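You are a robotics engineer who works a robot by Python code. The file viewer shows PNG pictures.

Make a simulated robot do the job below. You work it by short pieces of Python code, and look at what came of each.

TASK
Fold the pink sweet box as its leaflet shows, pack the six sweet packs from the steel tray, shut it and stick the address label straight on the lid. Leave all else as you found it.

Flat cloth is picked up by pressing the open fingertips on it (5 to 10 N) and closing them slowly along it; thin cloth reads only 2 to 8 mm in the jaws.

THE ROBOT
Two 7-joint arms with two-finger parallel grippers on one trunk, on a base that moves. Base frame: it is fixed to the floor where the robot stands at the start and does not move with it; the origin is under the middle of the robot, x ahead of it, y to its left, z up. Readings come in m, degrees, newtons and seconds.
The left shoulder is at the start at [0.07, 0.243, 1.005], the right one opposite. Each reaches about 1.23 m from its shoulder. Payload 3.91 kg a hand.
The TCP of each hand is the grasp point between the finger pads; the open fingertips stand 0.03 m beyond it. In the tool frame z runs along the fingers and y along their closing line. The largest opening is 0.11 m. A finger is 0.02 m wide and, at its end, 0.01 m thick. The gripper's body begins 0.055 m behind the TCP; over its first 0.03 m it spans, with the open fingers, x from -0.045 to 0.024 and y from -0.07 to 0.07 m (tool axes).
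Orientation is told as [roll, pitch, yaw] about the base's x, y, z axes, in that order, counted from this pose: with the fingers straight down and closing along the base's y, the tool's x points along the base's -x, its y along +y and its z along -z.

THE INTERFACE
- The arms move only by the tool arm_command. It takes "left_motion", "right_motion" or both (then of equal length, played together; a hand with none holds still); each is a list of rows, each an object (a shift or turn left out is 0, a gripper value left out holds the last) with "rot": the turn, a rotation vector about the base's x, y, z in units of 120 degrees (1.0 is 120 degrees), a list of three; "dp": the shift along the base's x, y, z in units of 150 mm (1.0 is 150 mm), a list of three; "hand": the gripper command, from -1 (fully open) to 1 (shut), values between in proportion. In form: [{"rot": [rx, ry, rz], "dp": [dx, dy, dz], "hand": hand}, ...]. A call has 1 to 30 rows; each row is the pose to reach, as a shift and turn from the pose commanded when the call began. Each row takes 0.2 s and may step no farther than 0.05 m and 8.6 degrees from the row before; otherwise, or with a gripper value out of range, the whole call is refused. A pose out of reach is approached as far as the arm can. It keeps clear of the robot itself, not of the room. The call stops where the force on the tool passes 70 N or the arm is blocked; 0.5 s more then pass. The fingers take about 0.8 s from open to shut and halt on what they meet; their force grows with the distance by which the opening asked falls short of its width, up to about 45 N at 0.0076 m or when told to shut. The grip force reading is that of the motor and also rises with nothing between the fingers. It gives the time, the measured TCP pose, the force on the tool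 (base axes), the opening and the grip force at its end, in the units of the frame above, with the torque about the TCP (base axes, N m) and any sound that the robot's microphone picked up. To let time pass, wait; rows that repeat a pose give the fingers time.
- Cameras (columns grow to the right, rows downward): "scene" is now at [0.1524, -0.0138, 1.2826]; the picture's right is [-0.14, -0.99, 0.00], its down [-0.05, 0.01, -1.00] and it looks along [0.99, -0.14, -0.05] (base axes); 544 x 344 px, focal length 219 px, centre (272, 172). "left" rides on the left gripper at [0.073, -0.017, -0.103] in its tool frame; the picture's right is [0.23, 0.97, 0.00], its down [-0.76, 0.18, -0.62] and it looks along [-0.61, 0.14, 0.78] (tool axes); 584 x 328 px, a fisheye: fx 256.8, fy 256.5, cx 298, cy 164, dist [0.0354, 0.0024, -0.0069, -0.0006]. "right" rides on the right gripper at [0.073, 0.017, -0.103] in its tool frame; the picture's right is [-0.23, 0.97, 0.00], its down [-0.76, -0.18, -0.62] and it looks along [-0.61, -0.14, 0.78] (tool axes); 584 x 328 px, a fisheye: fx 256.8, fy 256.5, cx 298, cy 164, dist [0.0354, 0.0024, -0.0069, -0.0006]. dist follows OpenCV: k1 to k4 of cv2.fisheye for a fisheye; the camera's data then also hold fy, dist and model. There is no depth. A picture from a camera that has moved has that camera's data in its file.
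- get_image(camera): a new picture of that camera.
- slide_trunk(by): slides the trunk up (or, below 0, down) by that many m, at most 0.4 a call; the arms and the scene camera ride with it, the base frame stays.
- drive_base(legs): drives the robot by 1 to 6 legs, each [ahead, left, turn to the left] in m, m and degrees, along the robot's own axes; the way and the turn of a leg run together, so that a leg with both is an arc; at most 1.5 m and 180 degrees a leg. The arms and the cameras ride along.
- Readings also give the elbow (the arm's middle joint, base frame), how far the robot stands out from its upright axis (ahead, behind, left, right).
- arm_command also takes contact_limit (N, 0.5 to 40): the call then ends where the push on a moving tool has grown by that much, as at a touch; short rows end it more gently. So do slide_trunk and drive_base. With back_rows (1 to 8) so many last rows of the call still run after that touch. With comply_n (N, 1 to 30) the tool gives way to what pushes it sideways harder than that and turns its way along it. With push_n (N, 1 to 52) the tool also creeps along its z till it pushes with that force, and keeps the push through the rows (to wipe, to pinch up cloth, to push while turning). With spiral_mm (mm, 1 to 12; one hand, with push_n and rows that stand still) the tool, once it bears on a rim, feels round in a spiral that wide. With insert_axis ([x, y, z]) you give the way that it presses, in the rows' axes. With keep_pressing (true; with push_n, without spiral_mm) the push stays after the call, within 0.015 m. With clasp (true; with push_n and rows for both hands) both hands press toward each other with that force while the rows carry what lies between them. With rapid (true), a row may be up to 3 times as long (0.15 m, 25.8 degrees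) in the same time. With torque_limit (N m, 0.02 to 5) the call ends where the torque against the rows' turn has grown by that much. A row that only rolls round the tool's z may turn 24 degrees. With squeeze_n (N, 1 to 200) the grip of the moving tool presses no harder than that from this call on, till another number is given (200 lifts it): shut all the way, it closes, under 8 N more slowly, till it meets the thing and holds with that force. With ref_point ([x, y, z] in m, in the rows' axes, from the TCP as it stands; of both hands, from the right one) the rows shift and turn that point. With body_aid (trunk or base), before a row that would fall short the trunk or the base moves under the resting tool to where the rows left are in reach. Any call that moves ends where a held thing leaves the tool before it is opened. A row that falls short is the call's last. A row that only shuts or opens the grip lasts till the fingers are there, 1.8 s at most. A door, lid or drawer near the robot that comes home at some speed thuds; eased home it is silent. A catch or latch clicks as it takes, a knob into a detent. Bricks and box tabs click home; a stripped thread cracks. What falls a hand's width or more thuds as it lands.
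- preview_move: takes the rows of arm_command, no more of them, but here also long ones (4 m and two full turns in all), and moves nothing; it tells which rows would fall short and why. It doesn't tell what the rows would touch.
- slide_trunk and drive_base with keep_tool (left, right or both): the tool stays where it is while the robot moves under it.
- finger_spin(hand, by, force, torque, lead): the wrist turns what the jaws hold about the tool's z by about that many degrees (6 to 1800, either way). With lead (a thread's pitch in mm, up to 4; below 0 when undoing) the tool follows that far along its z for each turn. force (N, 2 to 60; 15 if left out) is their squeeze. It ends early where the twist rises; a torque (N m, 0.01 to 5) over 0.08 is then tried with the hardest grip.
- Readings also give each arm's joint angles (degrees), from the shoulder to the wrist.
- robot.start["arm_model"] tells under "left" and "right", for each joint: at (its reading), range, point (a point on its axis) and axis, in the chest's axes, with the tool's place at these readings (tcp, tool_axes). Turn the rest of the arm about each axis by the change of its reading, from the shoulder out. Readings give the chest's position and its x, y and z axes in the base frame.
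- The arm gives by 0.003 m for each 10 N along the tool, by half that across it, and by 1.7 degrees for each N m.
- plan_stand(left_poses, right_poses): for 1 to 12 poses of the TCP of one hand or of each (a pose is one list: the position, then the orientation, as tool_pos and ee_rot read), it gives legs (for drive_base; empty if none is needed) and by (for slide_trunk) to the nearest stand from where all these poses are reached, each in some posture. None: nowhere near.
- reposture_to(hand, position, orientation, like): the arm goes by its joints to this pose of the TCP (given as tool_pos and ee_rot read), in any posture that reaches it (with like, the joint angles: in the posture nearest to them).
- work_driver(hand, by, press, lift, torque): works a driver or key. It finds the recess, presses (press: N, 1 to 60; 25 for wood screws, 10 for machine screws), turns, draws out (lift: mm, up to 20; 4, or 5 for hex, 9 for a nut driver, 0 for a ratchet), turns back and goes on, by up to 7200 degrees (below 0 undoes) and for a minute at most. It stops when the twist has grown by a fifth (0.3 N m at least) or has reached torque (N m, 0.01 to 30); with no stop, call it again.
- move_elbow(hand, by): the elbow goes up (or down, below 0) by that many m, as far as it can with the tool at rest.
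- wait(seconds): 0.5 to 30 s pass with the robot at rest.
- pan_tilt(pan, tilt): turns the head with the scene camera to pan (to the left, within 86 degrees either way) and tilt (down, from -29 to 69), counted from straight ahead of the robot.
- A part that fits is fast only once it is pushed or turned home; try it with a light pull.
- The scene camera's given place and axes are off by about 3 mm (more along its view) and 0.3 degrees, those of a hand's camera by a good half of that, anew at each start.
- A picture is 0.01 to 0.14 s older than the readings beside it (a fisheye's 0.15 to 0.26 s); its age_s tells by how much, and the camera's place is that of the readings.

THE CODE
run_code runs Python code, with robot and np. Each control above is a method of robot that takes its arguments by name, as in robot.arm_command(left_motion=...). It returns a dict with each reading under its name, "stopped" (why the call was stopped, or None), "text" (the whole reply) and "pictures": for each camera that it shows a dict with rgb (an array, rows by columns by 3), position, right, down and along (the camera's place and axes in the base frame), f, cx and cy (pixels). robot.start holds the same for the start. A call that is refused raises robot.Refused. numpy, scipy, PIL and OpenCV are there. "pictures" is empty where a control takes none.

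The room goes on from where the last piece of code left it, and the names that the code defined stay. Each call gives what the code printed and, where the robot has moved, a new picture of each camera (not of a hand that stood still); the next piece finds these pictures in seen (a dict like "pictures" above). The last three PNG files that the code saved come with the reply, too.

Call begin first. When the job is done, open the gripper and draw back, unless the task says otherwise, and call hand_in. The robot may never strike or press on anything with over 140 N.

Request:
begin()

```text
The code runs in /workdir/runs/start0.
clock: 0.0
left_tool_pos: [0.7337, 0.2726, 1.035]
left_ee_rot: [0.2, 0.1, 0.1]
left_contact_force: [1.1, -0.2, -0.6]
left_ft_torque: [-0.01, 0.02, 0.02]
left_width: 0.1099
left_grip_force: 0.1
left_joint angles: [88.8, 49.2, -62.8, 105.2, 96.1, -115.3, 57.2]
left_elbow: [0.4509, 0.6302, 1.0123]
right_tool_pos: [0.7822, -0.4187, 0.9962]
right_ee_rot: [0.0, 0.1, 0.0]
right_contact_force: [0.0, 0.7, 0.8]
right_ft_torque: [0.02, -0.02, -0.02]
right_width: 0.1102
right_grip_force: 0.1
right_joint angles: [82.0, 55.9, -58.0, 96.7, 87.9, -115.3, 39.0]
right_elbow: [0.3991, -0.6712, 0.9821]
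trunk travel left (down, up): [-0.45, 0.49]
robot x, y, heading: [0.0015, 0.0002, 0.0]
stands out: [0.85, 0.27, 0.726, 0.769]
chest position: [0.01, -0.0017, 1.004]
chest axes: [[1.0, 0.0, -0.0096], [0.0, 1.0, 0.0007], [0.0096, -0.0007, 1.0]]
head pan, tilt: [-8.2, 2.5]
at 0 s; pictures: scene, right, left
```

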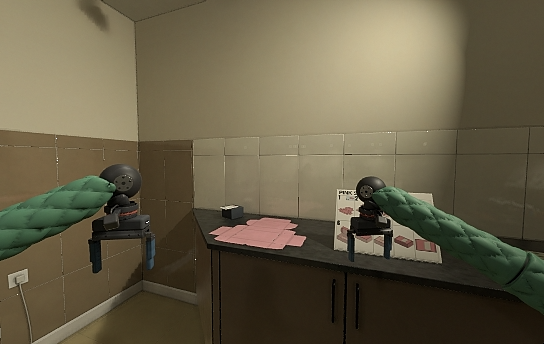

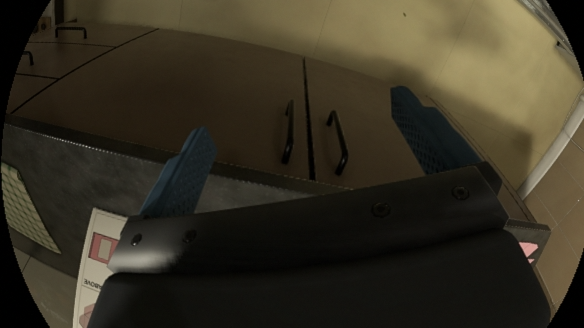

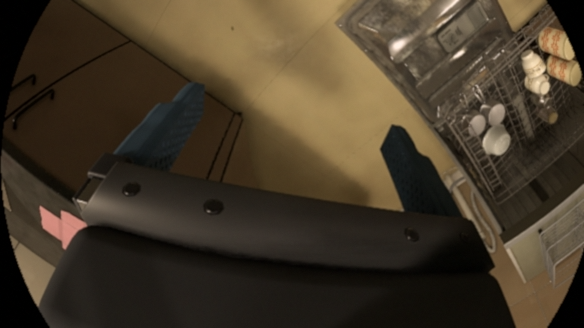

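```python
import time
for k,v in robot.start.items():
    if k not in ('pictures','text'): print(k, v)
from PIL import Image
im=Image.fromarray(robot.start['pictures']['scene']['rgb'])
im.resize((1632,1032),Image.LANCZOS).save('a.png')
for k,p in robot.start['pictures'].items():
    print(k,{a:b for a,b in p.items() if a!='rgb'})
print([m for m in dir(robot) if not m.startswith('_')])
```

```text
stopped None
clock 0.0
left_tool_pos [0.7337, 0.2726, 1.035]
left_ee_rot [0.2, 0.1, 0.1]
left_contact_force [1.1, -0.2, -0.6]
left_ft_torque [-0.01, 0.02, 0.02]
left_width 0.1099
left_grip_force 0.1
left_joint angles [88.8, 49.2, -62.8, 105.2, 96.1, -115.3, 57.2]
left_elbow [0.4509, 0.6302, 1.0123]
right_tool_pos [0.7822, -0.4187, 0.9962]
right_ee_rot [0.0, 0.1, 0.0]
right_contact_force [0.0, 0.7, 0.8]
right_ft_torque [0.02, -0.02, -0.02]
right_width 0.1102
right_grip_force 0.1
right_joint angles [82.0, 55.9, -58.0, 96.7, 87.9, -115.3, 39.0]
right_elbow [0.3991, -0.6712, 0.9821]
trunk travel left (down, up) [-0.45, 0.49]
robot x, y, heading [0.0015, 0.0002, 0.0]
stands out [0.85, 0.27, 0.726, 0.769]
chest position [0.01, -0.0017, 1.004]
chest axes [[1.0, 0.0, -0.0096], [0.0, 1.0, 0.0007], [0.0096, -0.0007, 1.0]]
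head pan, tilt [-8.2, 2.5]
arm_model {'left': {'at': [88.82, 49.19, -62.77, 105.23, 96.12, -115.32, 57.2], 'range': [[-66.0, 170.0], [-23.0, 147.0], [-147.0, 147.0], [2.0, 144.0], [-164.0, 164.0], [-115.0, 115.0], [-172.0, 172.0]], 'point': [[0.0603, 0.1566, 0.0012], [0.0603, 0.2432, 0.0012], [0.1664, 0.366, -0.0001], [0.4389, 0.6309, 0.0137], [0.546, 0.5311, 0.0876], [0.7098, 0.2733, 0.2358], [0.7108, 0.2733, 0.1808]], 'axis': [[0.0, -1.0, 0.0007], [0.011, 0.0007, 0.9999], [-0.6535, -0.7568, 0.0077], [0.3365, -0.2997, -0.8927], [-0.4824, 0.7593, -0.4367], [-0.84, -0.5424, -0.0151], [-0.0181, 0.0002, 0.9998]], 'slides': [False, False, False, False, False, False, False], 'tcp': [0.7132, 0.2733, 0.0458], 'tool_axes': [[-0.9998, -0.0008, -0.0181], [-0.0008, 1.0, -0.0002], [0.0181, -0.0002, -0.9998]]}, 'right': {'at': [81.99, 55.93, -57.98, 96.74, 87.87, -115.33, 38.95], 'range': [[-66.0, 170.0], [-23.0, 147.0], [-147.0, 147.0], [2.0, 144.0], [-164.0, 164.0], [-115.0, 115.0], [-172.0, 172.0]], 'point': [[0.0603, -0.1552, 0.0014], [0.0603, -0.2418, 0.0015], [0.1504, -0.3762, -0.0102], [0.3891, -0.6722, -0.0214], [0.5239, -0.6097, 0.0481], [0.7597, -0.4165, 0.1974], [0.7607, -0.4166, 0.1424]], 'axis': [[0.0, -1.0, 0.0007], [-0.1297, -0.0007, -0.9915], [0.5554, -0.8285, -0.0721], [-0.3255, -0.2964, 0.8979], [0.6947, 0.5692, 0.4398], [0.6288, -0.7774, 0.0128], [0.0184, -0.0016, -0.9998]], 'slides': [False, False, False, False, False, False, False], 'tcp': [0.7632, -0.4168, 0.0074], 'tool_axes': [[-0.9998, -0.0004, -0.0184], [-0.0004, 1.0, -0.0016], [0.0184, -0.0016, -0.9998]]}}
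scene {'position': array([ 0.1524, -0.0138,  1.2826]), 'right': array([-1.423e-01, -9.898e-01,  7.000e-04]), 'down': array([-0.0533,  0.007 , -0.9986]), 'along': array([ 0.9884, -0.1421, -0.0537]), 'f': 218.8, 'cx': 272.0, 'cy': 172.0, 'age_s': 0.051}
right {'position': array([ 0.7101, -0.401 ,  1.0986]), 'right': array([ 2.260e-01,  9.741e-01, -3.000e-04]), 'down': array([ 0.7612, -0.1765,  0.624 ]), 'along': array([ 0.6078, -0.1412, -0.7814]), 'f': 256.8, 'cx': 298.0, 'cy': 164.0, 'fy': 256.5, 'dist': array([ 0.0354,  0.0024, -0.0069, -0.0006]), 'model': 'fisheye', 'age_s': 0.234}
left {'position': array([0.6593, 0.2557, 1.1404]), 'right': array([-2.292e-01,  9.734e-01,  7.000e-04]), 'down': array([0.7622, 0.1791, 0.6221]), 'along': array([ 0.6054,  0.1431, -0.7829]), 'f': 256.8, 'cx': 298.0, 'cy': 164.0, 'fy': 256.5, 'dist': array([ 0.0354,  0.0024, -0.0069, -0.0006]), 'model': 'fisheye', 'age_s': 0.185}
['Refused', 'start']
at 0 s; pictures: a.png
```

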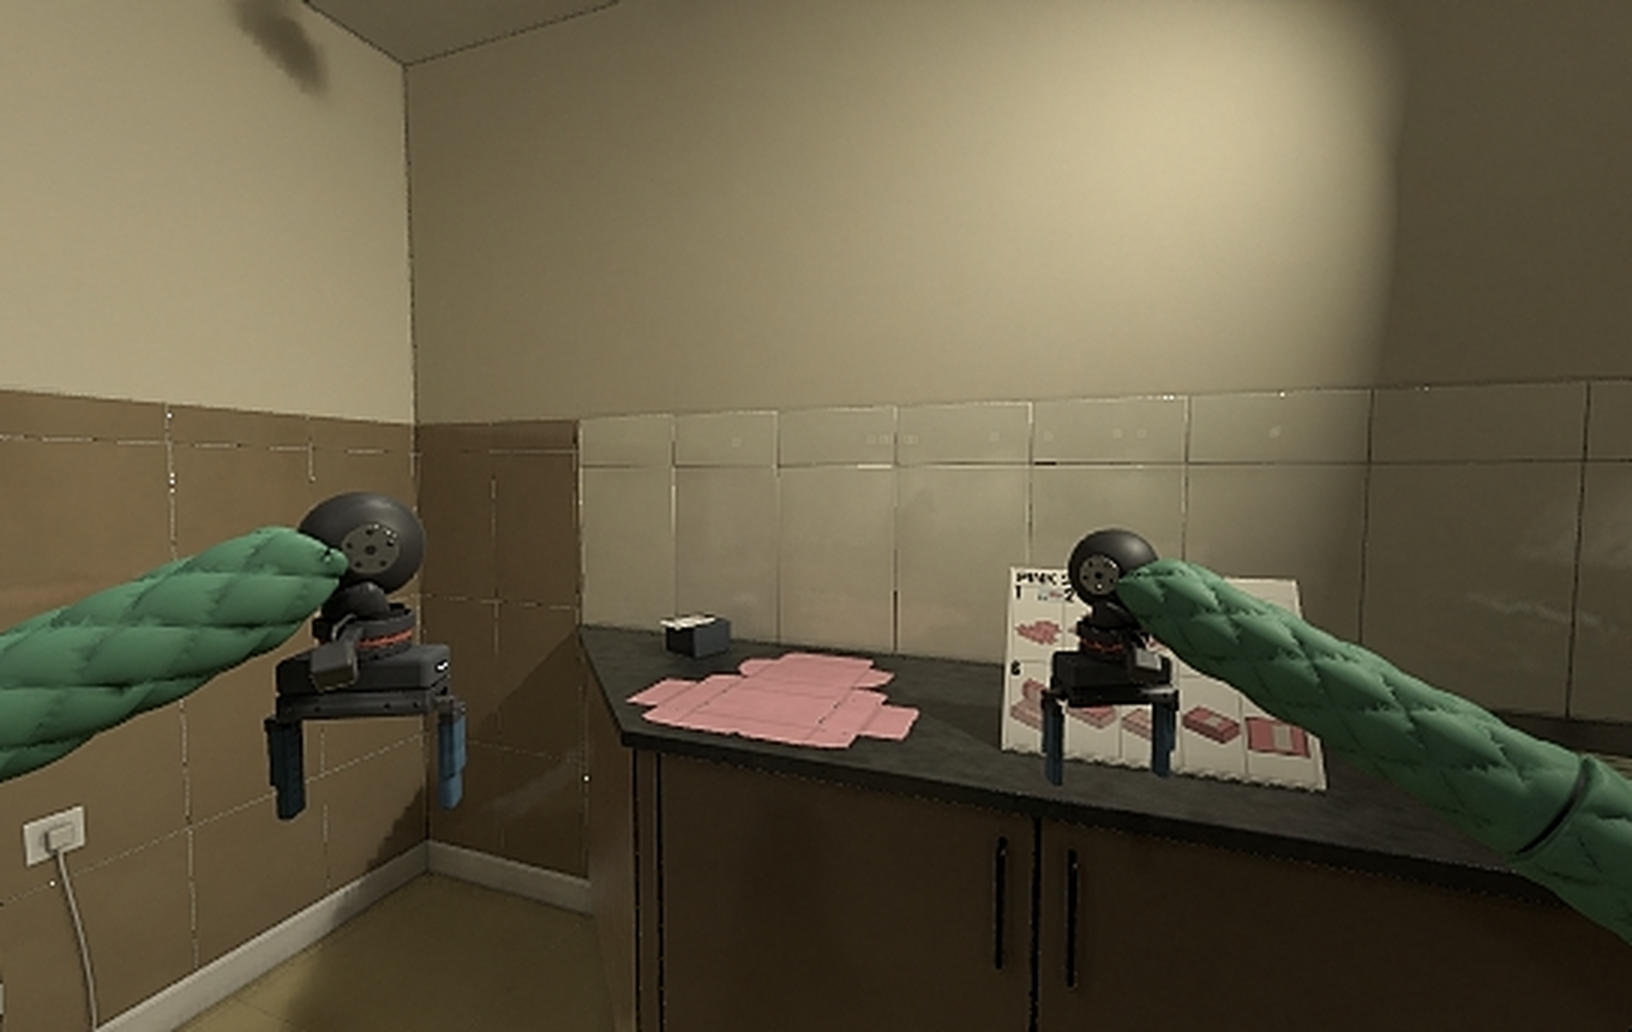

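```python
import cv2
from scipy.spatial.transform import Rotation as Rot
def save(p,name,s=2,crop=None):
    a=p['rgb'] if isinstance(p,dict) else p
    if crop is not None:
        a=a[crop[1]:crop[3],crop[0]:crop[2]]
    im=Image.fromarray(a)
    im.resize((int(im.width*s),int(im.height*s)),Image.LANCZOS).save(name)
def img(c):
    r=robot.get_image(camera=c)
    return r['pictures'][c]
pics=[]
for i,(pn,tl) in enumerate([(-60,25),(60,25),(0,45)]):
    r=robot.pan_tilt(pan=pn,tilt=tl)
    p=img('scene'); pics.append(p)
    save(p,f'p{i}.png',2.5)
print(r['text'])
```

```text
clock: 5.7
left_tool_pos: [0.734, 0.273, 1.0347]
left_ee_rot: [0.2, 0.1, 0.1]
left_contact_force: [0.5, 0.7, -0.4]
left_ft_torque: [0.02, -0.01, 0.0]
left_width: 0.1099
left_grip_force: 0.1
left_joint angles: [88.8, 49.2, -62.8, 105.2, 96.1, -115.4, 57.1]
left_elbow: [0.4509, 0.6302, 1.0123]
right_tool_pos: [0.7823, -0.4184, 0.9963]
right_ee_rot: [0.0, 0.1, 0.0]
right_contact_force: [0.5, 0.0, -0.4]
right_ft_torque: [0.02, 0.02, -0.02]
right_width: 0.1102
right_grip_force: 0.1
right_joint angles: [82.0, 55.9, -58.0, 96.7, 87.9, -115.4, 39.0]
right_elbow: [0.3991, -0.6712, 0.9821]
trunk travel left (down, up): [-0.45, 0.49]
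robot x, y, heading: [0.0015, 0.0002, 0.0]
stands out: [0.85, 0.27, 0.726, 0.769]
chest position: [0.01, -0.0017, 1.004]
chest axes: [[1.0, 0.0, -0.0096], [0.0, 1.0, 0.0007], [0.0096, -0.0007, 1.0]]
head pan, tilt: [-0.1, 45.0]
at 6 s; pictures: scene, p0.png, p1.png, p2.png
```

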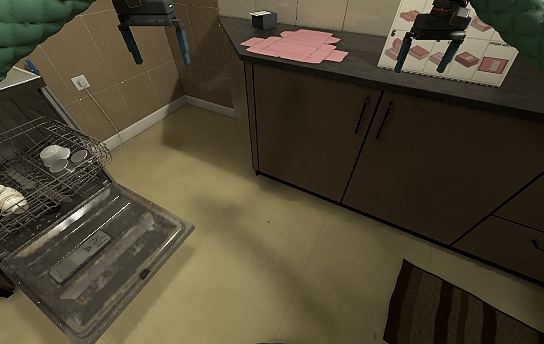

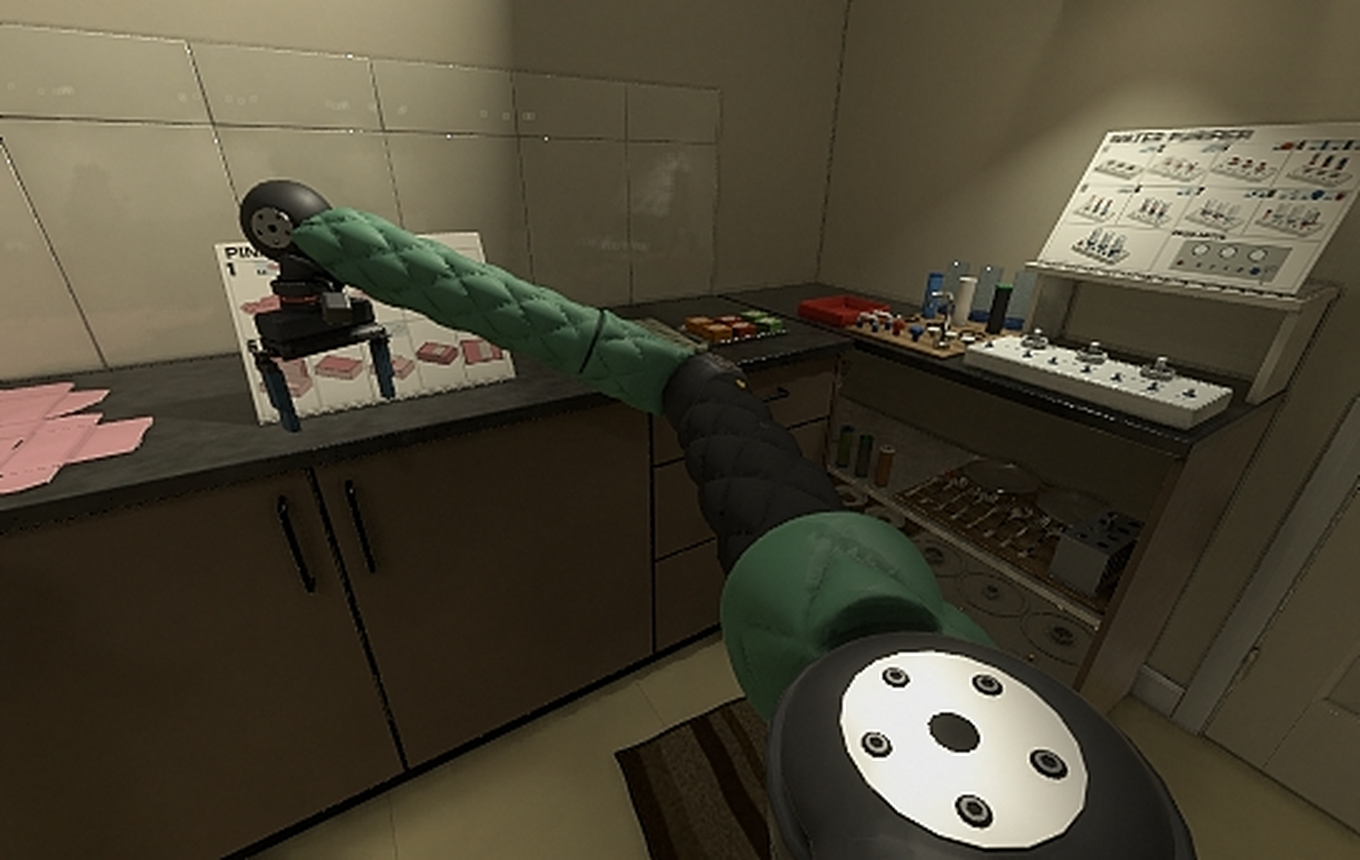

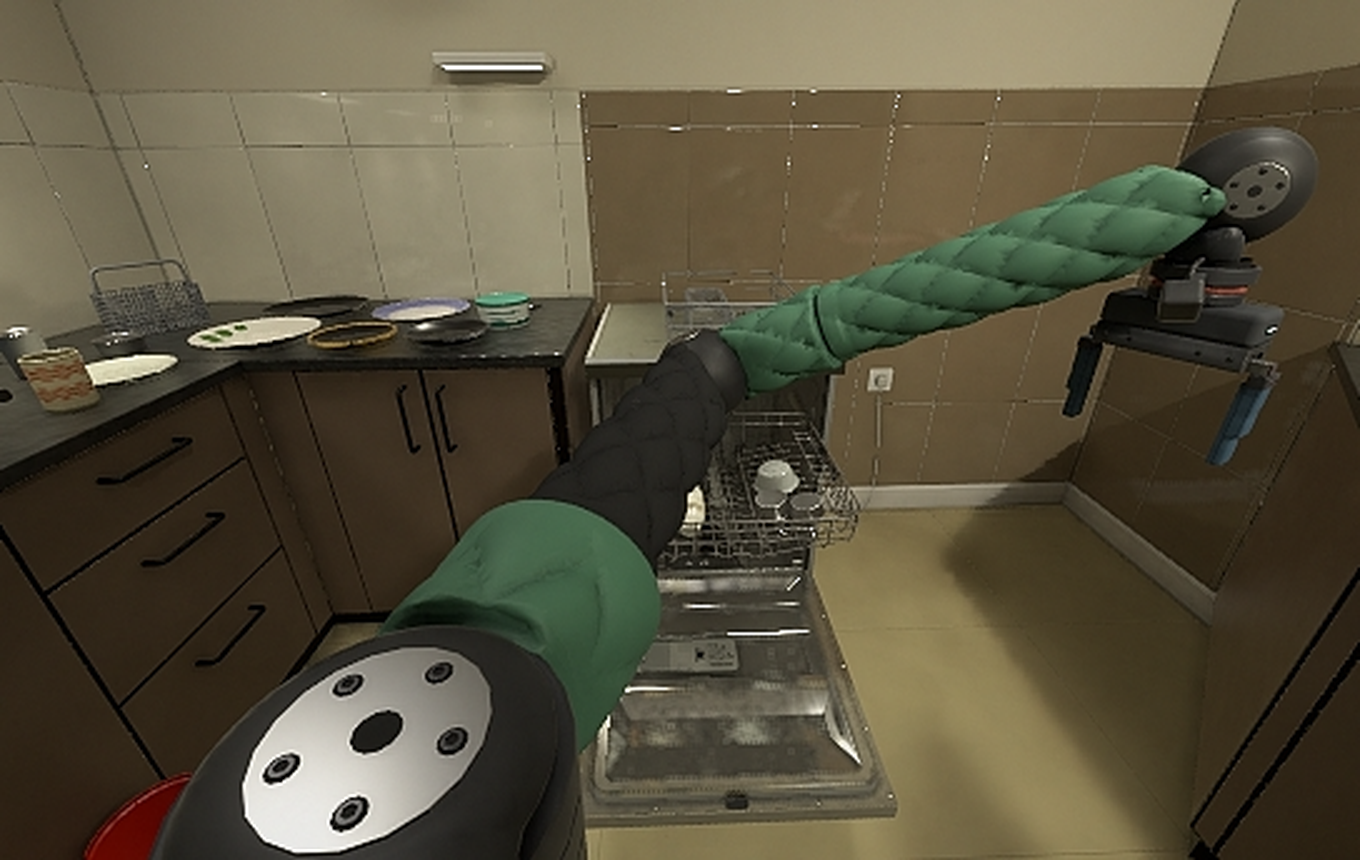

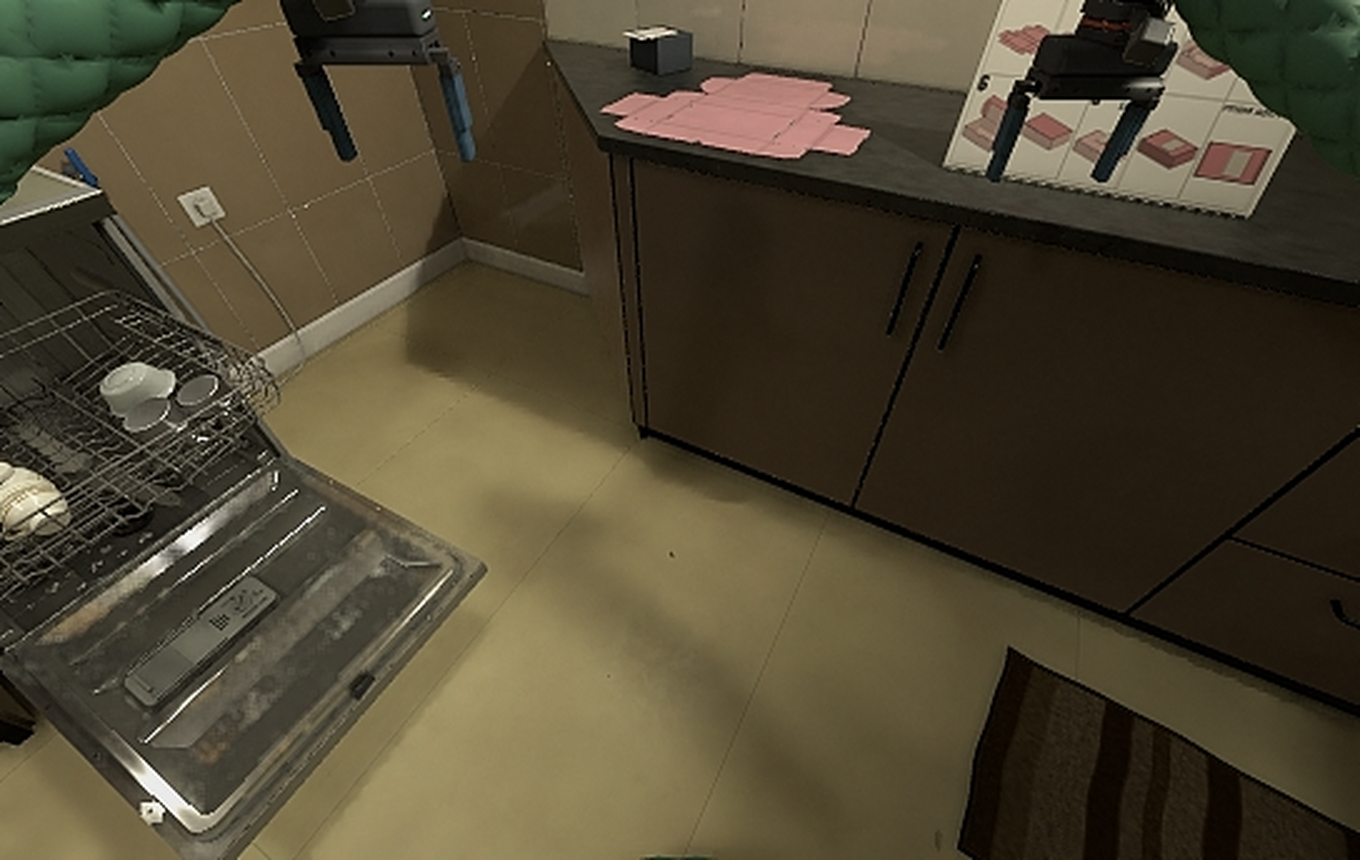

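```python
def ray(p,u,v):
    if p.get('model')=='fisheye':
        K=np.array([[p['f'],0,p['cx']],[0,p['fy'],p['cy']],[0,0,1.]])
        xd=(u-p['cx'])/p['f']; yd=(v-p['cy'])/p['fy']
        td=np.hypot(xd,yd); th=td; k=p['dist']
        for _ in range(20):
            f=th*(1+k[0]*th**2+k[1]*th**4+k[2]*th**6+k[3]*th**8)-td
            df=1+3*k[0]*th**2+5*k[1]*th**4+7*k[2]*th**6+9*k[3]*th**8
            th-=f/df
        s=np.sin(th)/td if td>1e-9 else 1
        d=xd*s*p['right']+yd*s*p['down']+np.cos(th)*p['along']
    else:
        d=(u-p['cx'])/p['f']*p['right']+(v-p['cy'])/p['f']*p['down']+p['along']
    return d/np.linalg.norm(d)
def hit(p,u,v,z):
    d=ray(p,u,v); t=(z-p['position'][2])/d[2]
    return p['position']+t*d
def proj(p,X):
    X=np.atleast_2d(X)-p['position']
    x=X@p['right'];y=X@p['down'];z=X@p['along']
    if p.get('model')=='fisheye':
        r=np.hypot(x,y); th=np.arctan2(r,z); k=p['dist']
        td=th*(1+k[0]*th**2+k[1]*th**4+k[2]*th**6+k[3]*th**8)
        s=td/np.maximum(r,1e-9)
        return np.stack([p['cx']+p['f']*x*s,p['cy']+p['fy']*y*s],-1)
    return np.stack([p['cx']+p['f']*x/z,p['cy']+p['f']*y/z],-1)
def tri(obs):
    A=np.zeros((3,3));b=np.zeros(3)
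    for p,u,v in obs:
        d=ray(p,u,v);M=np.eye(3)-np.outer(d,d);A+=M;b+=M@p['position']
    X=np.linalg.solve(A,b)
    return X,[np.round(proj(p,X)[0]-[u,v],1) for p,u,v in obs]
np.set_printoptions(precision=4,suppress=True,linewidth=160)
p=pics[2]
for nm,(u,v) in dict(cabL=(642,437),cabM=(853,513),cabR=(1128,617),far=(1355,716),dw1=(487,570),dw2=(228,858),corner=(466,258),rug=(1008,648)).items():
    print(nm,hit(p,u/2.5,v/2.5,0.0),hit(p,u/2.5,v/2.5,0.1),hit(p,u/2.5,v/2.5,0.18))
for z in (0.8,0.85,0.9):
    print(z,[hit(p,u/2.5,v/2.5,z) for u,v in [(600,138),(1355,282),(545,42),(950,90)]])
```

```text
cabL [1.3059 0.1152 0.    ] [1.2102 0.1056 0.1   ] [1.1337 0.098  0.18  ]
cabM [ 1.0198 -0.4701  0.    ] [ 0.9477 -0.4315  0.1   ] [ 0.89   -0.4006  0.18  ]
cabR [ 0.7232 -1.0449  0.    ] [ 0.6754 -0.959   0.1   ] [ 0.6373 -0.8903  0.18  ]
far [ 0.509  -1.3887  0.    ] [ 0.4789 -1.2746  0.1   ] [ 0.4548 -1.1832  0.18  ]
dw1 [0.8486 0.4794 0.    ] [0.7905 0.4399 0.1   ] [0.7441 0.4083 0.18  ]
dw2 [0.2808 0.7963 0.    ] [0.2695 0.7308 0.1   ] [0.2604 0.6783 0.18  ]
corner [2.4234 0.9609 0.    ] [2.2358 0.8818 0.1   ] [2.0858 0.8185 0.18  ]
rug [ 0.6509 -0.7347  0.    ] [ 0.6092 -0.6744  0.1   ] [ 0.5757 -0.6261  0.18  ]
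0.8 [array([1.4662, 0.1764, 0.8   ]), array([ 0.849 , -0.9786,  0.8   ]), array([2.4569, 0.4692, 0.8   ]), array([ 1.8477, -0.739 ,  0.8   ])]
0.85 [array([1.3071, 0.1551, 0.85  ]), array([ 0.7641, -0.861 ,  0.85  ]), array([2.1786, 0.4127, 0.85  ]), array([ 1.6427, -0.6503,  0.85  ])]
0.9 [array([1.148 , 0.1338, 0.9   ]), array([ 0.6792, -0.7435,  0.9   ]), array([1.9004, 0.3562, 0.9   ]), array([ 1.4377, -0.5615,  0.9   ])]
at 6 s; pictures: none, as the robot has not moved
```

```python
r=robot.slide_trunk(by=0.33)
r=robot.drive_base(legs=[[0,0,-28]])
r=robot.pan_tilt(pan=0,tilt=32)
print(r['text'])
p=img('scene'); pics.append(p); save(p,'a.png',3)
```

```text
clock: 13.2
left_tool_pos: [0.7728, -0.1192, 1.3655]
left_ee_rot: [0.1, 0.1, -29.1]
left_contact_force: [-0.2, -0.5, -0.6]
left_ft_torque: [0.0, 0.02, 0.02]
left_width: 0.1099
left_grip_force: 0.1
left_joint angles: [88.5, 49.4, -62.4, 105.7, 96.2, -115.5, 57.5]
left_elbow: [0.6997, 0.3345, 1.3473]
right_tool_pos: [0.4806, -0.7462, 1.3255]
right_ee_rot: [-0.1, 0.0, -29.1]
right_contact_force: [0.7, -0.3, -0.2]
right_ft_torque: [0.03, -0.01, 0.01]
right_width: 0.1102
right_grip_force: 0.0
right_joint angles: [81.6, 56.1, -57.5, 97.2, 87.9, -115.5, 39.2]
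right_elbow: [0.0185, -0.7842, 1.3077]
trunk travel left (down, up): [-0.78, 0.16]
robot x, y, heading: [-0.0024, -0.0005, -29.1]
stands out: [0.85, 0.27, 0.727, 0.771]
chest position: [0.0114, -0.008, 1.3341]
chest axes: [[0.8737, -0.4863, -0.0098], [0.4863, 0.8738, 0.0008], [0.0081, -0.0054, 1.0]]
head pan, tilt: [-0.1, 32.0]
at 13 s; pictures: scene, right, left, a.png
```

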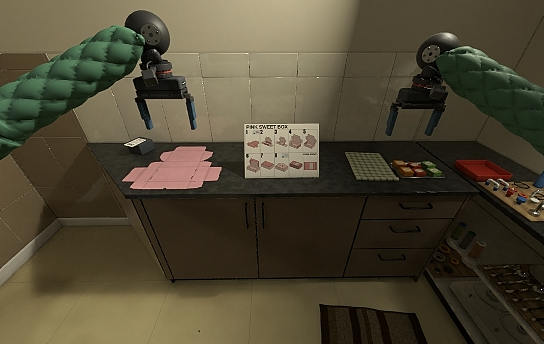

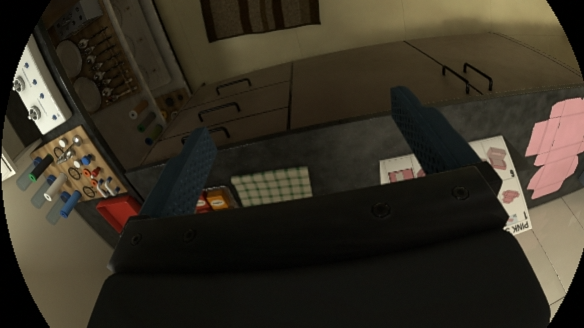

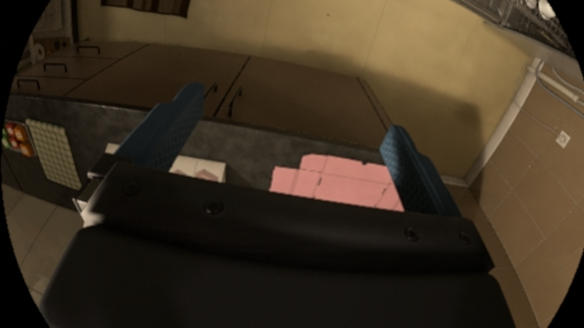

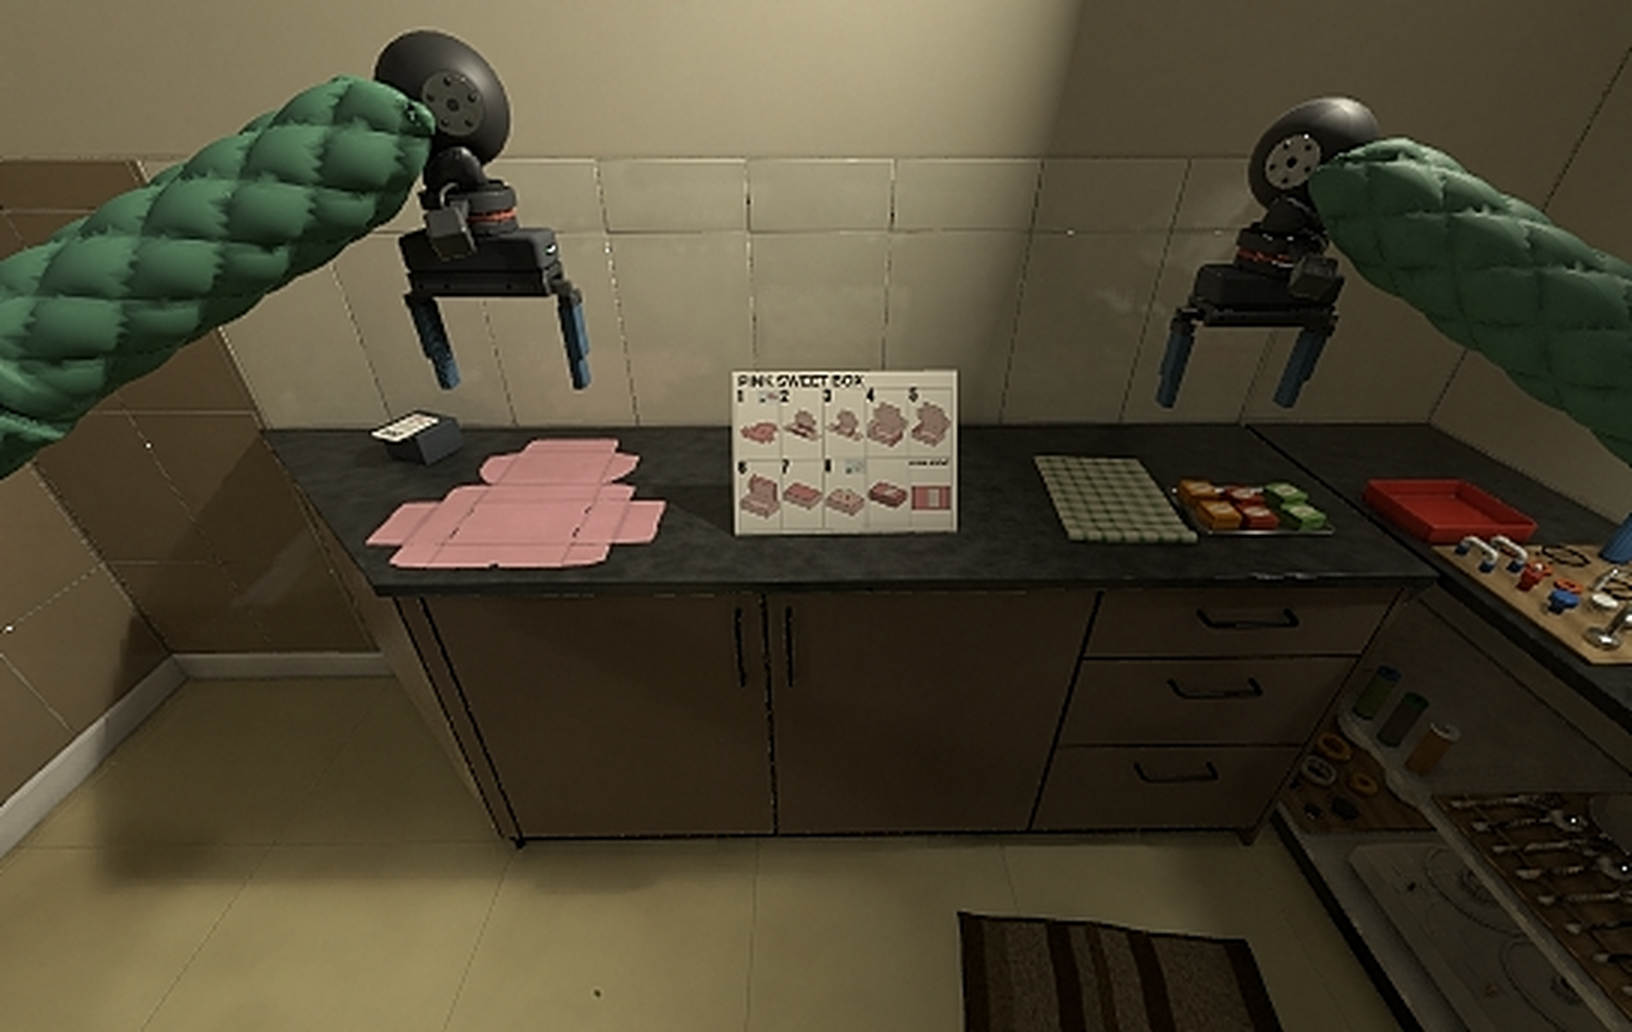

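```python
p0=robot.start['pictures']['scene']; p2=pics[2]; p3=pics[3]
print(tri([(p0,622/3,733/3),(p2,600/2.5,138/2.5),(p3,378/3,586/3)]))
print('leaf BL',tri([(p0,1001/3,750/3),(p2,944/2.5,166/2.5),(p3,735/3,534/3)]))
print('leaf BR',tri([(p0,1326/3,790/3),(p2,1249/2.5,215/2.5),(p3,957/3,531/3)]))
print('leaf TL',tri([(p0,1010/3,568/3),(p3,732/3,371/3)]))
print('leaf TR',tri([(p0,1297/3,580/3),(p3,957/3,371/3)]))
print('blank',tri([(p0,918/3,710/3),(p2,871/2.5,131/2.5),(p3,665/3,502/3)]))
print('blank',tri([(p0,627/3,698/3),(p2,601/2.5,111/2.5),(p3,366/3,544/3)]))
for z in (0.86,0.88,0.9):
    a=hit(p3,378/3,586/3,z);b=hit(p3,1430/3,575/3,z); d=a-b
    print(a,b,np.degrees(np.arctan2(d[1],d[0]))-90)
```

```text
(array([1.2696, 0.1508, 0.8604]), [array([ 0.8, -0.3]), array([-0.1,  0.3]), array([-0.7,  0.2])])
leaf BL (array([ 1.1077, -0.4455,  0.8657]), [array([ 0.3, -0.9]), array([-0.8,  0.6]), array([0.2, 0.2])])
leaf BR (array([ 0.9051, -0.8123,  0.8718]), [array([-0.1, -0.6]), array([-0.1,  0.6]), array([-0.1,  0.1])])
leaf TL (array([ 1.2545, -0.521 ,  1.1276]), [array([-0.1, -0. ]), array([0.1, 0. ])])
leaf TR (array([ 1.0377, -0.8853,  1.1313]), [array([-0.3, -0.1]), array([0.2, 0.1])])
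blank (array([ 1.2818, -0.365 ,  0.8691]), [array([ 0.4, -0.2]), array([-0.4,  0.1]), array([0., 0.])])
blank (array([1.3999, 0.1624, 0.8739]), [array([0.3, 0.3]), array([-0.5, -0.4]), array([ 0.1, -0.1])])
[1.2703 0.1476 0.86  ] [ 0.4066 -1.4574  0.86  ] -28.285583642705397
[1.2381 0.1412 0.88  ] [ 0.3989 -1.4183  0.88  ] -28.285583642705397
[1.2059 0.1348 0.9   ] [ 0.3912 -1.3791  0.9   ] -28.285583642705397
at 13 s; pictures: none, as the robot has not moved
```

```python
TH=-28.4
RW=Rot.from_euler('z',TH,degrees=True).as_matrix()   # room->base
R0=np.diag([-1.,1,-1])
def E(r=0,p=0,y=0): return Rot.from_euler('xyz',[r,p,y],degrees=True).as_matrix()@R0
def rx(a): return Rot.from_euler('x',a,degrees=True).as_matrix()
def ry(a): return Rot.from_euler('y',a,degrees=True).as_matrix()
def rz(a): return Rot.from_euler('z',a,degrees=True).as_matrix()
def eul(R): return Rot.from_matrix(R@R0.T).as_euler('xyz',degrees=True)
def W(p):
    q=dict(p)
    for k in ('position','right','down','along'): q[k]=RW.T@np.array(p[k])
    return q
def img(c): 
    r=robot.get_image(camera=c); return W(r['pictures'][c])
S={}; CMD={}; GR={'left':-1.0,'right':-1.0}
def upd(r):
    S.update({k:v for k,v in r.items() if k!='pictures'}); return r
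def pose(h): return RW.T@np.array(S[h+'_tool_pos']), RW.T@E(*S[h+'_ee_rot'])
def force(h): return RW.T@np.array(S[h+'_contact_force'])
def sync(*hs):
    for h in (hs or ('left','right')): CMD[h]=pose(h)
def st(*hs):
    for h in (hs or ('left','right')):
        p,R=pose(h)
        print(h,'p',p,'rpy',np.round(eul(R),1),'F',np.round(force(h),1),'w',S[h+'_width'],'g',S[h+'_grip_force'],'q',S[h+'_joint angles'])
def basepose():
    b=S['robot x, y, heading']; q=RW.T@np.array([b[0],b[1],0]); return np.array([q[0],q[1],b[2]-TH])
def g_of(w): return float(np.clip(1-2*w/0.11,-1,1))
def interp(p0,Ra,p1,Rb,n):
    rv=Rot.from_matrix(Rb@Ra.T).as_rotvec()
    return [(p0+(p1-p0)*i/n, Rot.from_rotvec(rv*i/n).as_matrix()@Ra) for i in range(1,n+1)]
def nsteps(p0,Ra,p1,Rb,dl,da):
    ang=np.degrees(np.linalg.norm(Rot.from_matrix(Rb@Ra.T).as_rotvec()))
    return max(1,int(np.ceil(np.linalg.norm(p1-p0)/dl-1e-9)),int(np.ceil(ang/da-1e-9)))
def mkrows(h,seq):
    p0,Ra=CMD[h]; rows=[]
    for s in seq:
        p,R=s[0],s[1]
        row={'dp':(RW@(p-p0)/0.15).tolist(),'rot':(RW@Rot.from_matrix(R@Ra.T).as_rotvec()/np.radians(120)).tolist()}
        if len(s)>2 and s[2] is not None: row['hand']=s[2]
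        rows.append(row)
    return rows
def notes(r):
    out=[]
    for l in r['text'].split('\n'):
        k=l.split(':')[0]
        if k in r and k not in ('stopped',) and not ('sound' in k or 'heard' in k): continue
        if l.startswith('at ') : continue
        out.append(l)
    return ' | '.join(out)
def play(seqs,**kw):
    n=max(len(s) for s in seqs.values())
    seqs={h:list(s)+[s[-1]]*(n-len(s)) for h,s in seqs.items()}
    for i in range(0,n,30):
        a={h+'_motion':mkrows(h,s[i:i+30]) for h,s in seqs.items()}
        r=upd(robot.arm_command(**a,**kw))
        t=notes(r)
        if t: print('>>',t)
        for h,s in seqs.items():
            e=s[i:i+30][-1]; CMD[h]=(np.array(e[0]),e[1])
            if len(e)>2 and e[2] is not None: GR[h]=e[2]
        if r['stopped'] or 'push_n' in kw or 'comply_n' in kw:
            sync(*seqs.keys())
            if r['stopped']: print('STOPPED',r['stopped']); return r
    return r
def path(h,wps,dl=0.04,da=7):
    p0,Ra=CMD[h]; seq=[]
    for w in wps:
        p1=p0 if w[0] is None else np.array(w[0],float); Rb=Ra if len(w)<2 or w[1] is None else w[1]
        g=g_of(w[2]) if len(w)>2 and w[2] is not None else None
        seq+=[(a,b,g) for a,b in interp(p0,Ra,p1,Rb,nsteps(p0,Ra,p1,Rb,dl,da))]
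        p0,Ra=p1,Rb
    return seq
def mv(h,p=None,R=None,w=None,dl=0.04,da=7,**kw):
    return play({h:path(h,[(p,R,w)],dl,da)},**kw)
def mvs(h,wps,dl=0.04,da=7,**kw):
    return play({h:path(h,wps,dl,da)},**kw)
def rel(h,d,**kw): return mv(h,CMD[h][0]+np.array(d),**kw)
def grip(h,w,**kw):
    p,R=CMD[h]; return play({h:[(p,R,g_of(w))]},**kw)
def prev(h,wps):
    seq=[(np.array(w[0],float),w[1]) for w in wps]
    r=robot.preview_move(**{h+'_motion':mkrows(h,seq)}); print(r['text'])
def drive(legs,**kw):
    r=upd(robot.drive_base(legs=legs,**kw)); sync(); t=notes(r)
    print('base',basepose(),t, r['stopped']); return r
def trunk(by,**kw):
    r=upd(robot.slide_trunk(by=by,**kw)); sync(); print('chest',S['chest position'],notes(r)); return r
def head(pn,tl): return upd(robot.pan_tilt(pan=pn,tilt=tl))
def rect(p,O,U,V,w,h,res):
    nu,nv=int(w/res),int(h/res)
    uu,vv=np.meshgrid((np.arange(nu)+.5)*res,(np.arange(nv)+.5)*res)
    X=np.array(O)+uu.reshape(-1,1)*np.array(U)+vv.reshape(-1,1)*np.array(V)
    q=proj(p,X).astype(np.float32)
    return cv2.remap(p['rgb'],q[:,0].reshape(nv,nu),q[:,1].reshape(nv,nu),cv2.INTER_CUBIC)
upd(r); sync(); st()
drive([[0.3,0,0.7]])
st()
prev('left',[((1.10,0.05,1.12),E(0,-35,0))])
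```

```text
left p [0.7365 0.2627 1.3655] rpy [ 0.1  0.1 -0.7] F [ 0.1 -0.5 -0.6] w 0.1099 g 0.1 q [88.5, 49.4, -62.4, 105.7, 96.2, -115.5, 57.5]
right p [ 0.7777 -0.4278  1.3255] rpy [-0.1  0.  -0.7] F [ 0.8  0.1 -0.2] w 0.1102 g 0.0 q [81.6, 56.1, -57.5, 97.2, 87.9, -115.5, 39.2]
base [ 0.3012 -0.0007  0.8   ]  None
left p [1.0306 0.2826 1.3646] rpy [0.1 0.1 1. ] F [-0.1 -0.2  0.4] w 0.1099 g 0.0 q [88.5, 49.4, -62.4, 105.8, 96.2, -115.5, 57.5]
right p [ 1.0902 -0.4067  1.3259] rpy [-0.1  0.1  0.9] F [-0.6 -0.2  0.1] w 0.1102 g 0.0 q [81.6, 56.1, -57.5, 97.3, 88.0, -115.5, 39.3]
every row is in reach
at 17 s; pictures: scene, right, left
```

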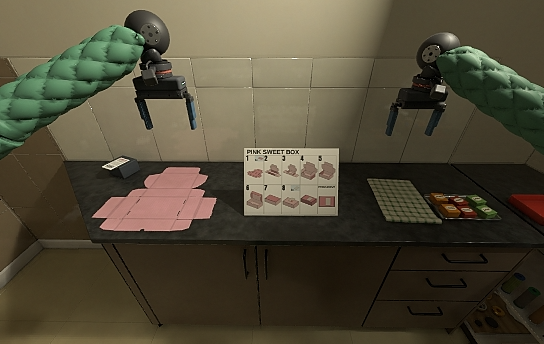

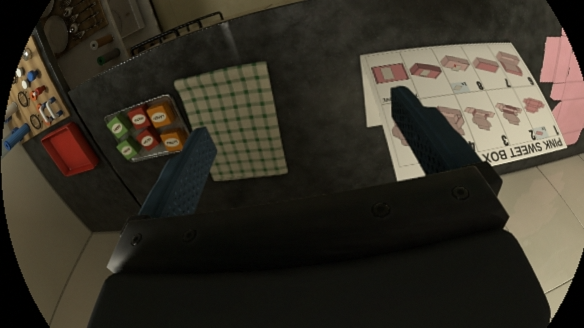

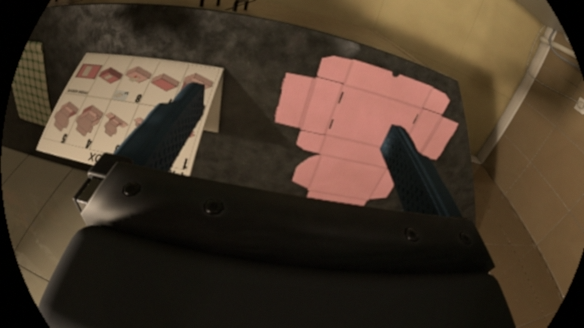

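```python
CAM={'left':np.array([0.073,-0.017,-0.103]),'right':np.array([0.073,0.017,-0.103])}
LO=np.array([1.351,0.138,1.130]); LU=np.array([0,-1.,0]); LV=np.array([-0.539,0,-0.843]); LN=np.array([-0.843,0,0.539])
Rl=E(0,-35,0)
def look_leaf(u,v,d):
    c=LO+u*LU+v*LV+d*LN
    tcp=c-Rl@CAM['right']
    tip=tcp+Rl@np.array([0,0,0.03]); print('tip clear',(tip-LO)@LN)
    mv('right',tcp,Rl)
    time.sleep(0.3)
    return img('right')
p=look_leaf(0.21,0.155,0.30); L0=p
save(rect(p,LO-0.02*LU-0.02*LV,LU,LV,0.46,0.35,0.0003),'a.png',1)
st()
```

```text
tip clear 0.1494783453214163
left p [1.0329 0.2853 1.3644] rpy [0.  0.1 1. ] F [ 0.3 -0.2 -0.4] w 0.1099 g 0.0 q [89.5, 49.6, -63.4, 105.6, 96.8, -115.1, 57.4]
right p [ 1.1338 -0.089   1.1223] rpy [  0.  -34.7   0.2] F [-0.7 -0.2  0.1] w 0.1102 g 0.0 q [73.1, 38.4, -74.2, 110.4, 46.2, -86.3, 68.3]
at 20 s; pictures: scene, right, a.png
```

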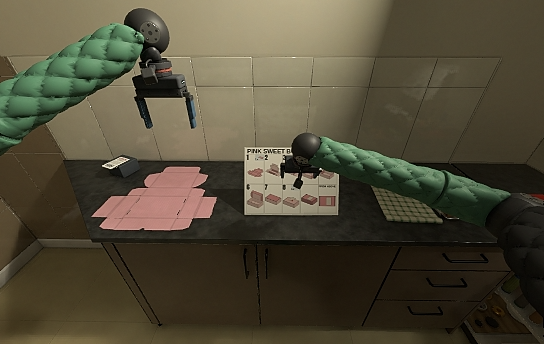

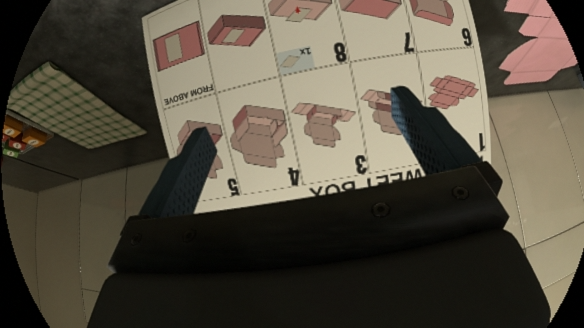

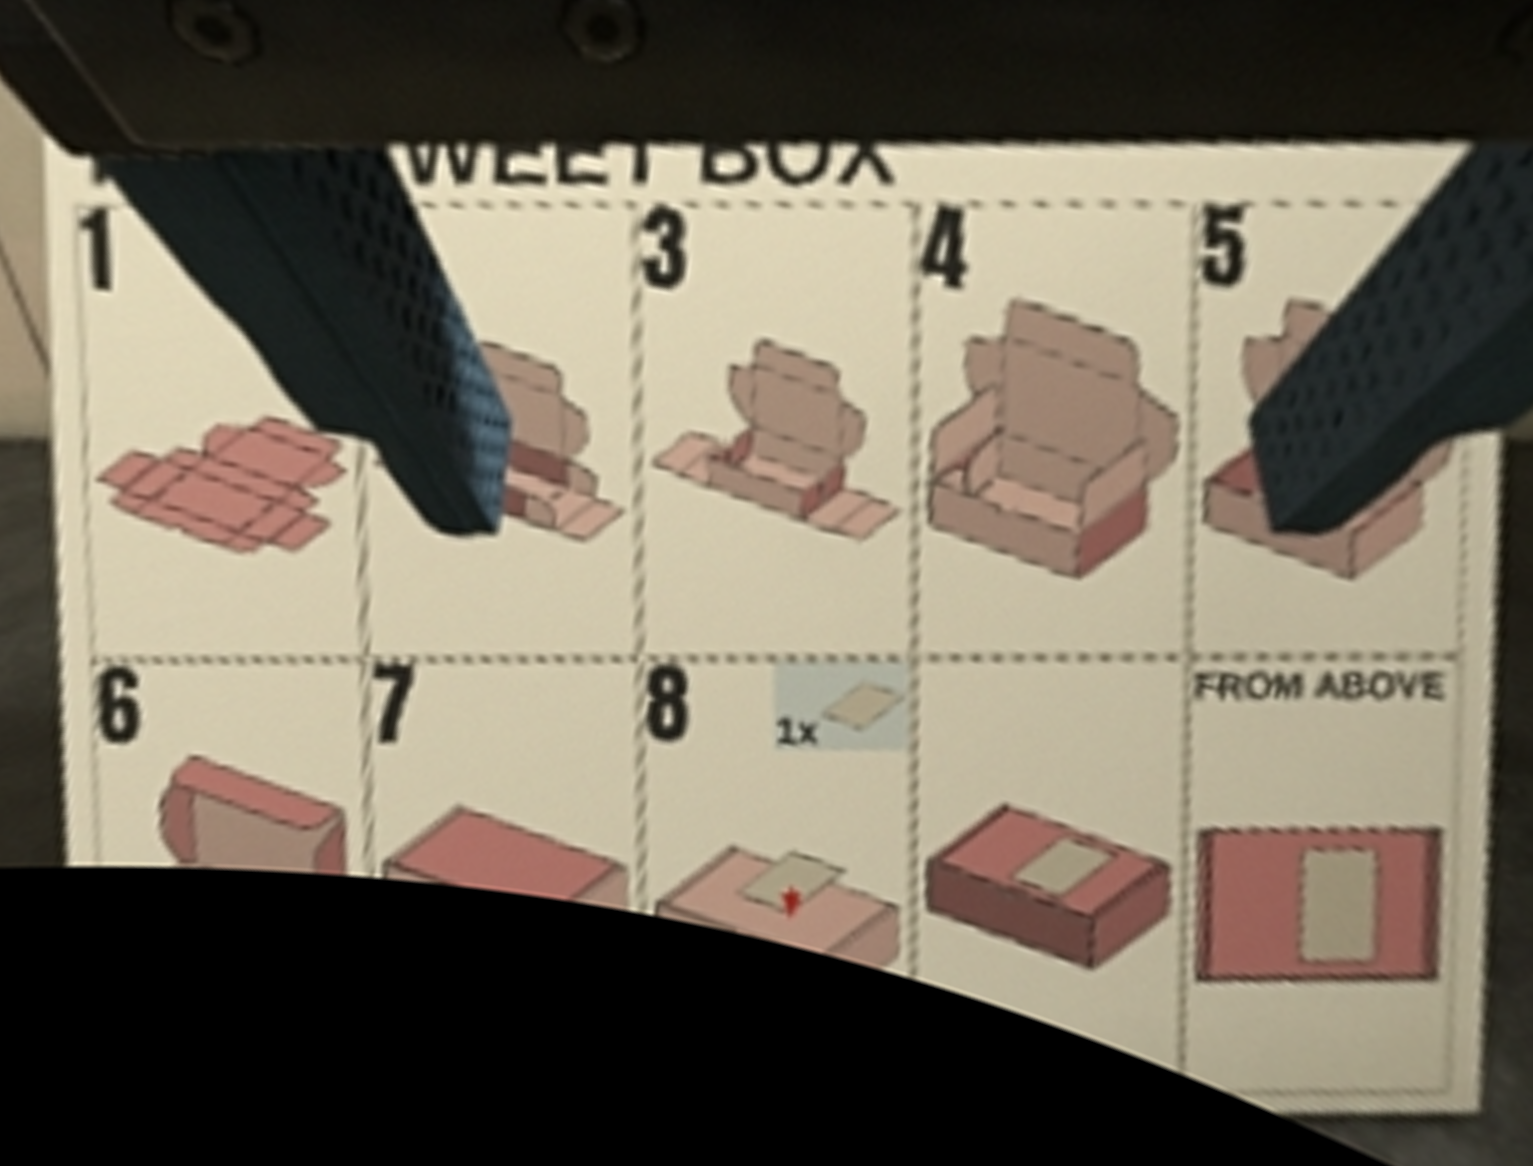

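```python
LP={}
for i,u in enumerate([0.075,0.21,0.335]):
    p=look_leaf(u,0.115,0.185); LP[i]=p
    save(rect(p,LO+(u-0.105)*LU+0.04*LV,LU,LV,0.21,0.14,0.00015),f'p{i}.png',1)
```

```text
tip clear 0.0343437953214163
tip clear 0.0343437953214163
tip clear 0.0343437953214163
at 25 s; pictures: scene, right, p0.png, p1.png, p2.png
```

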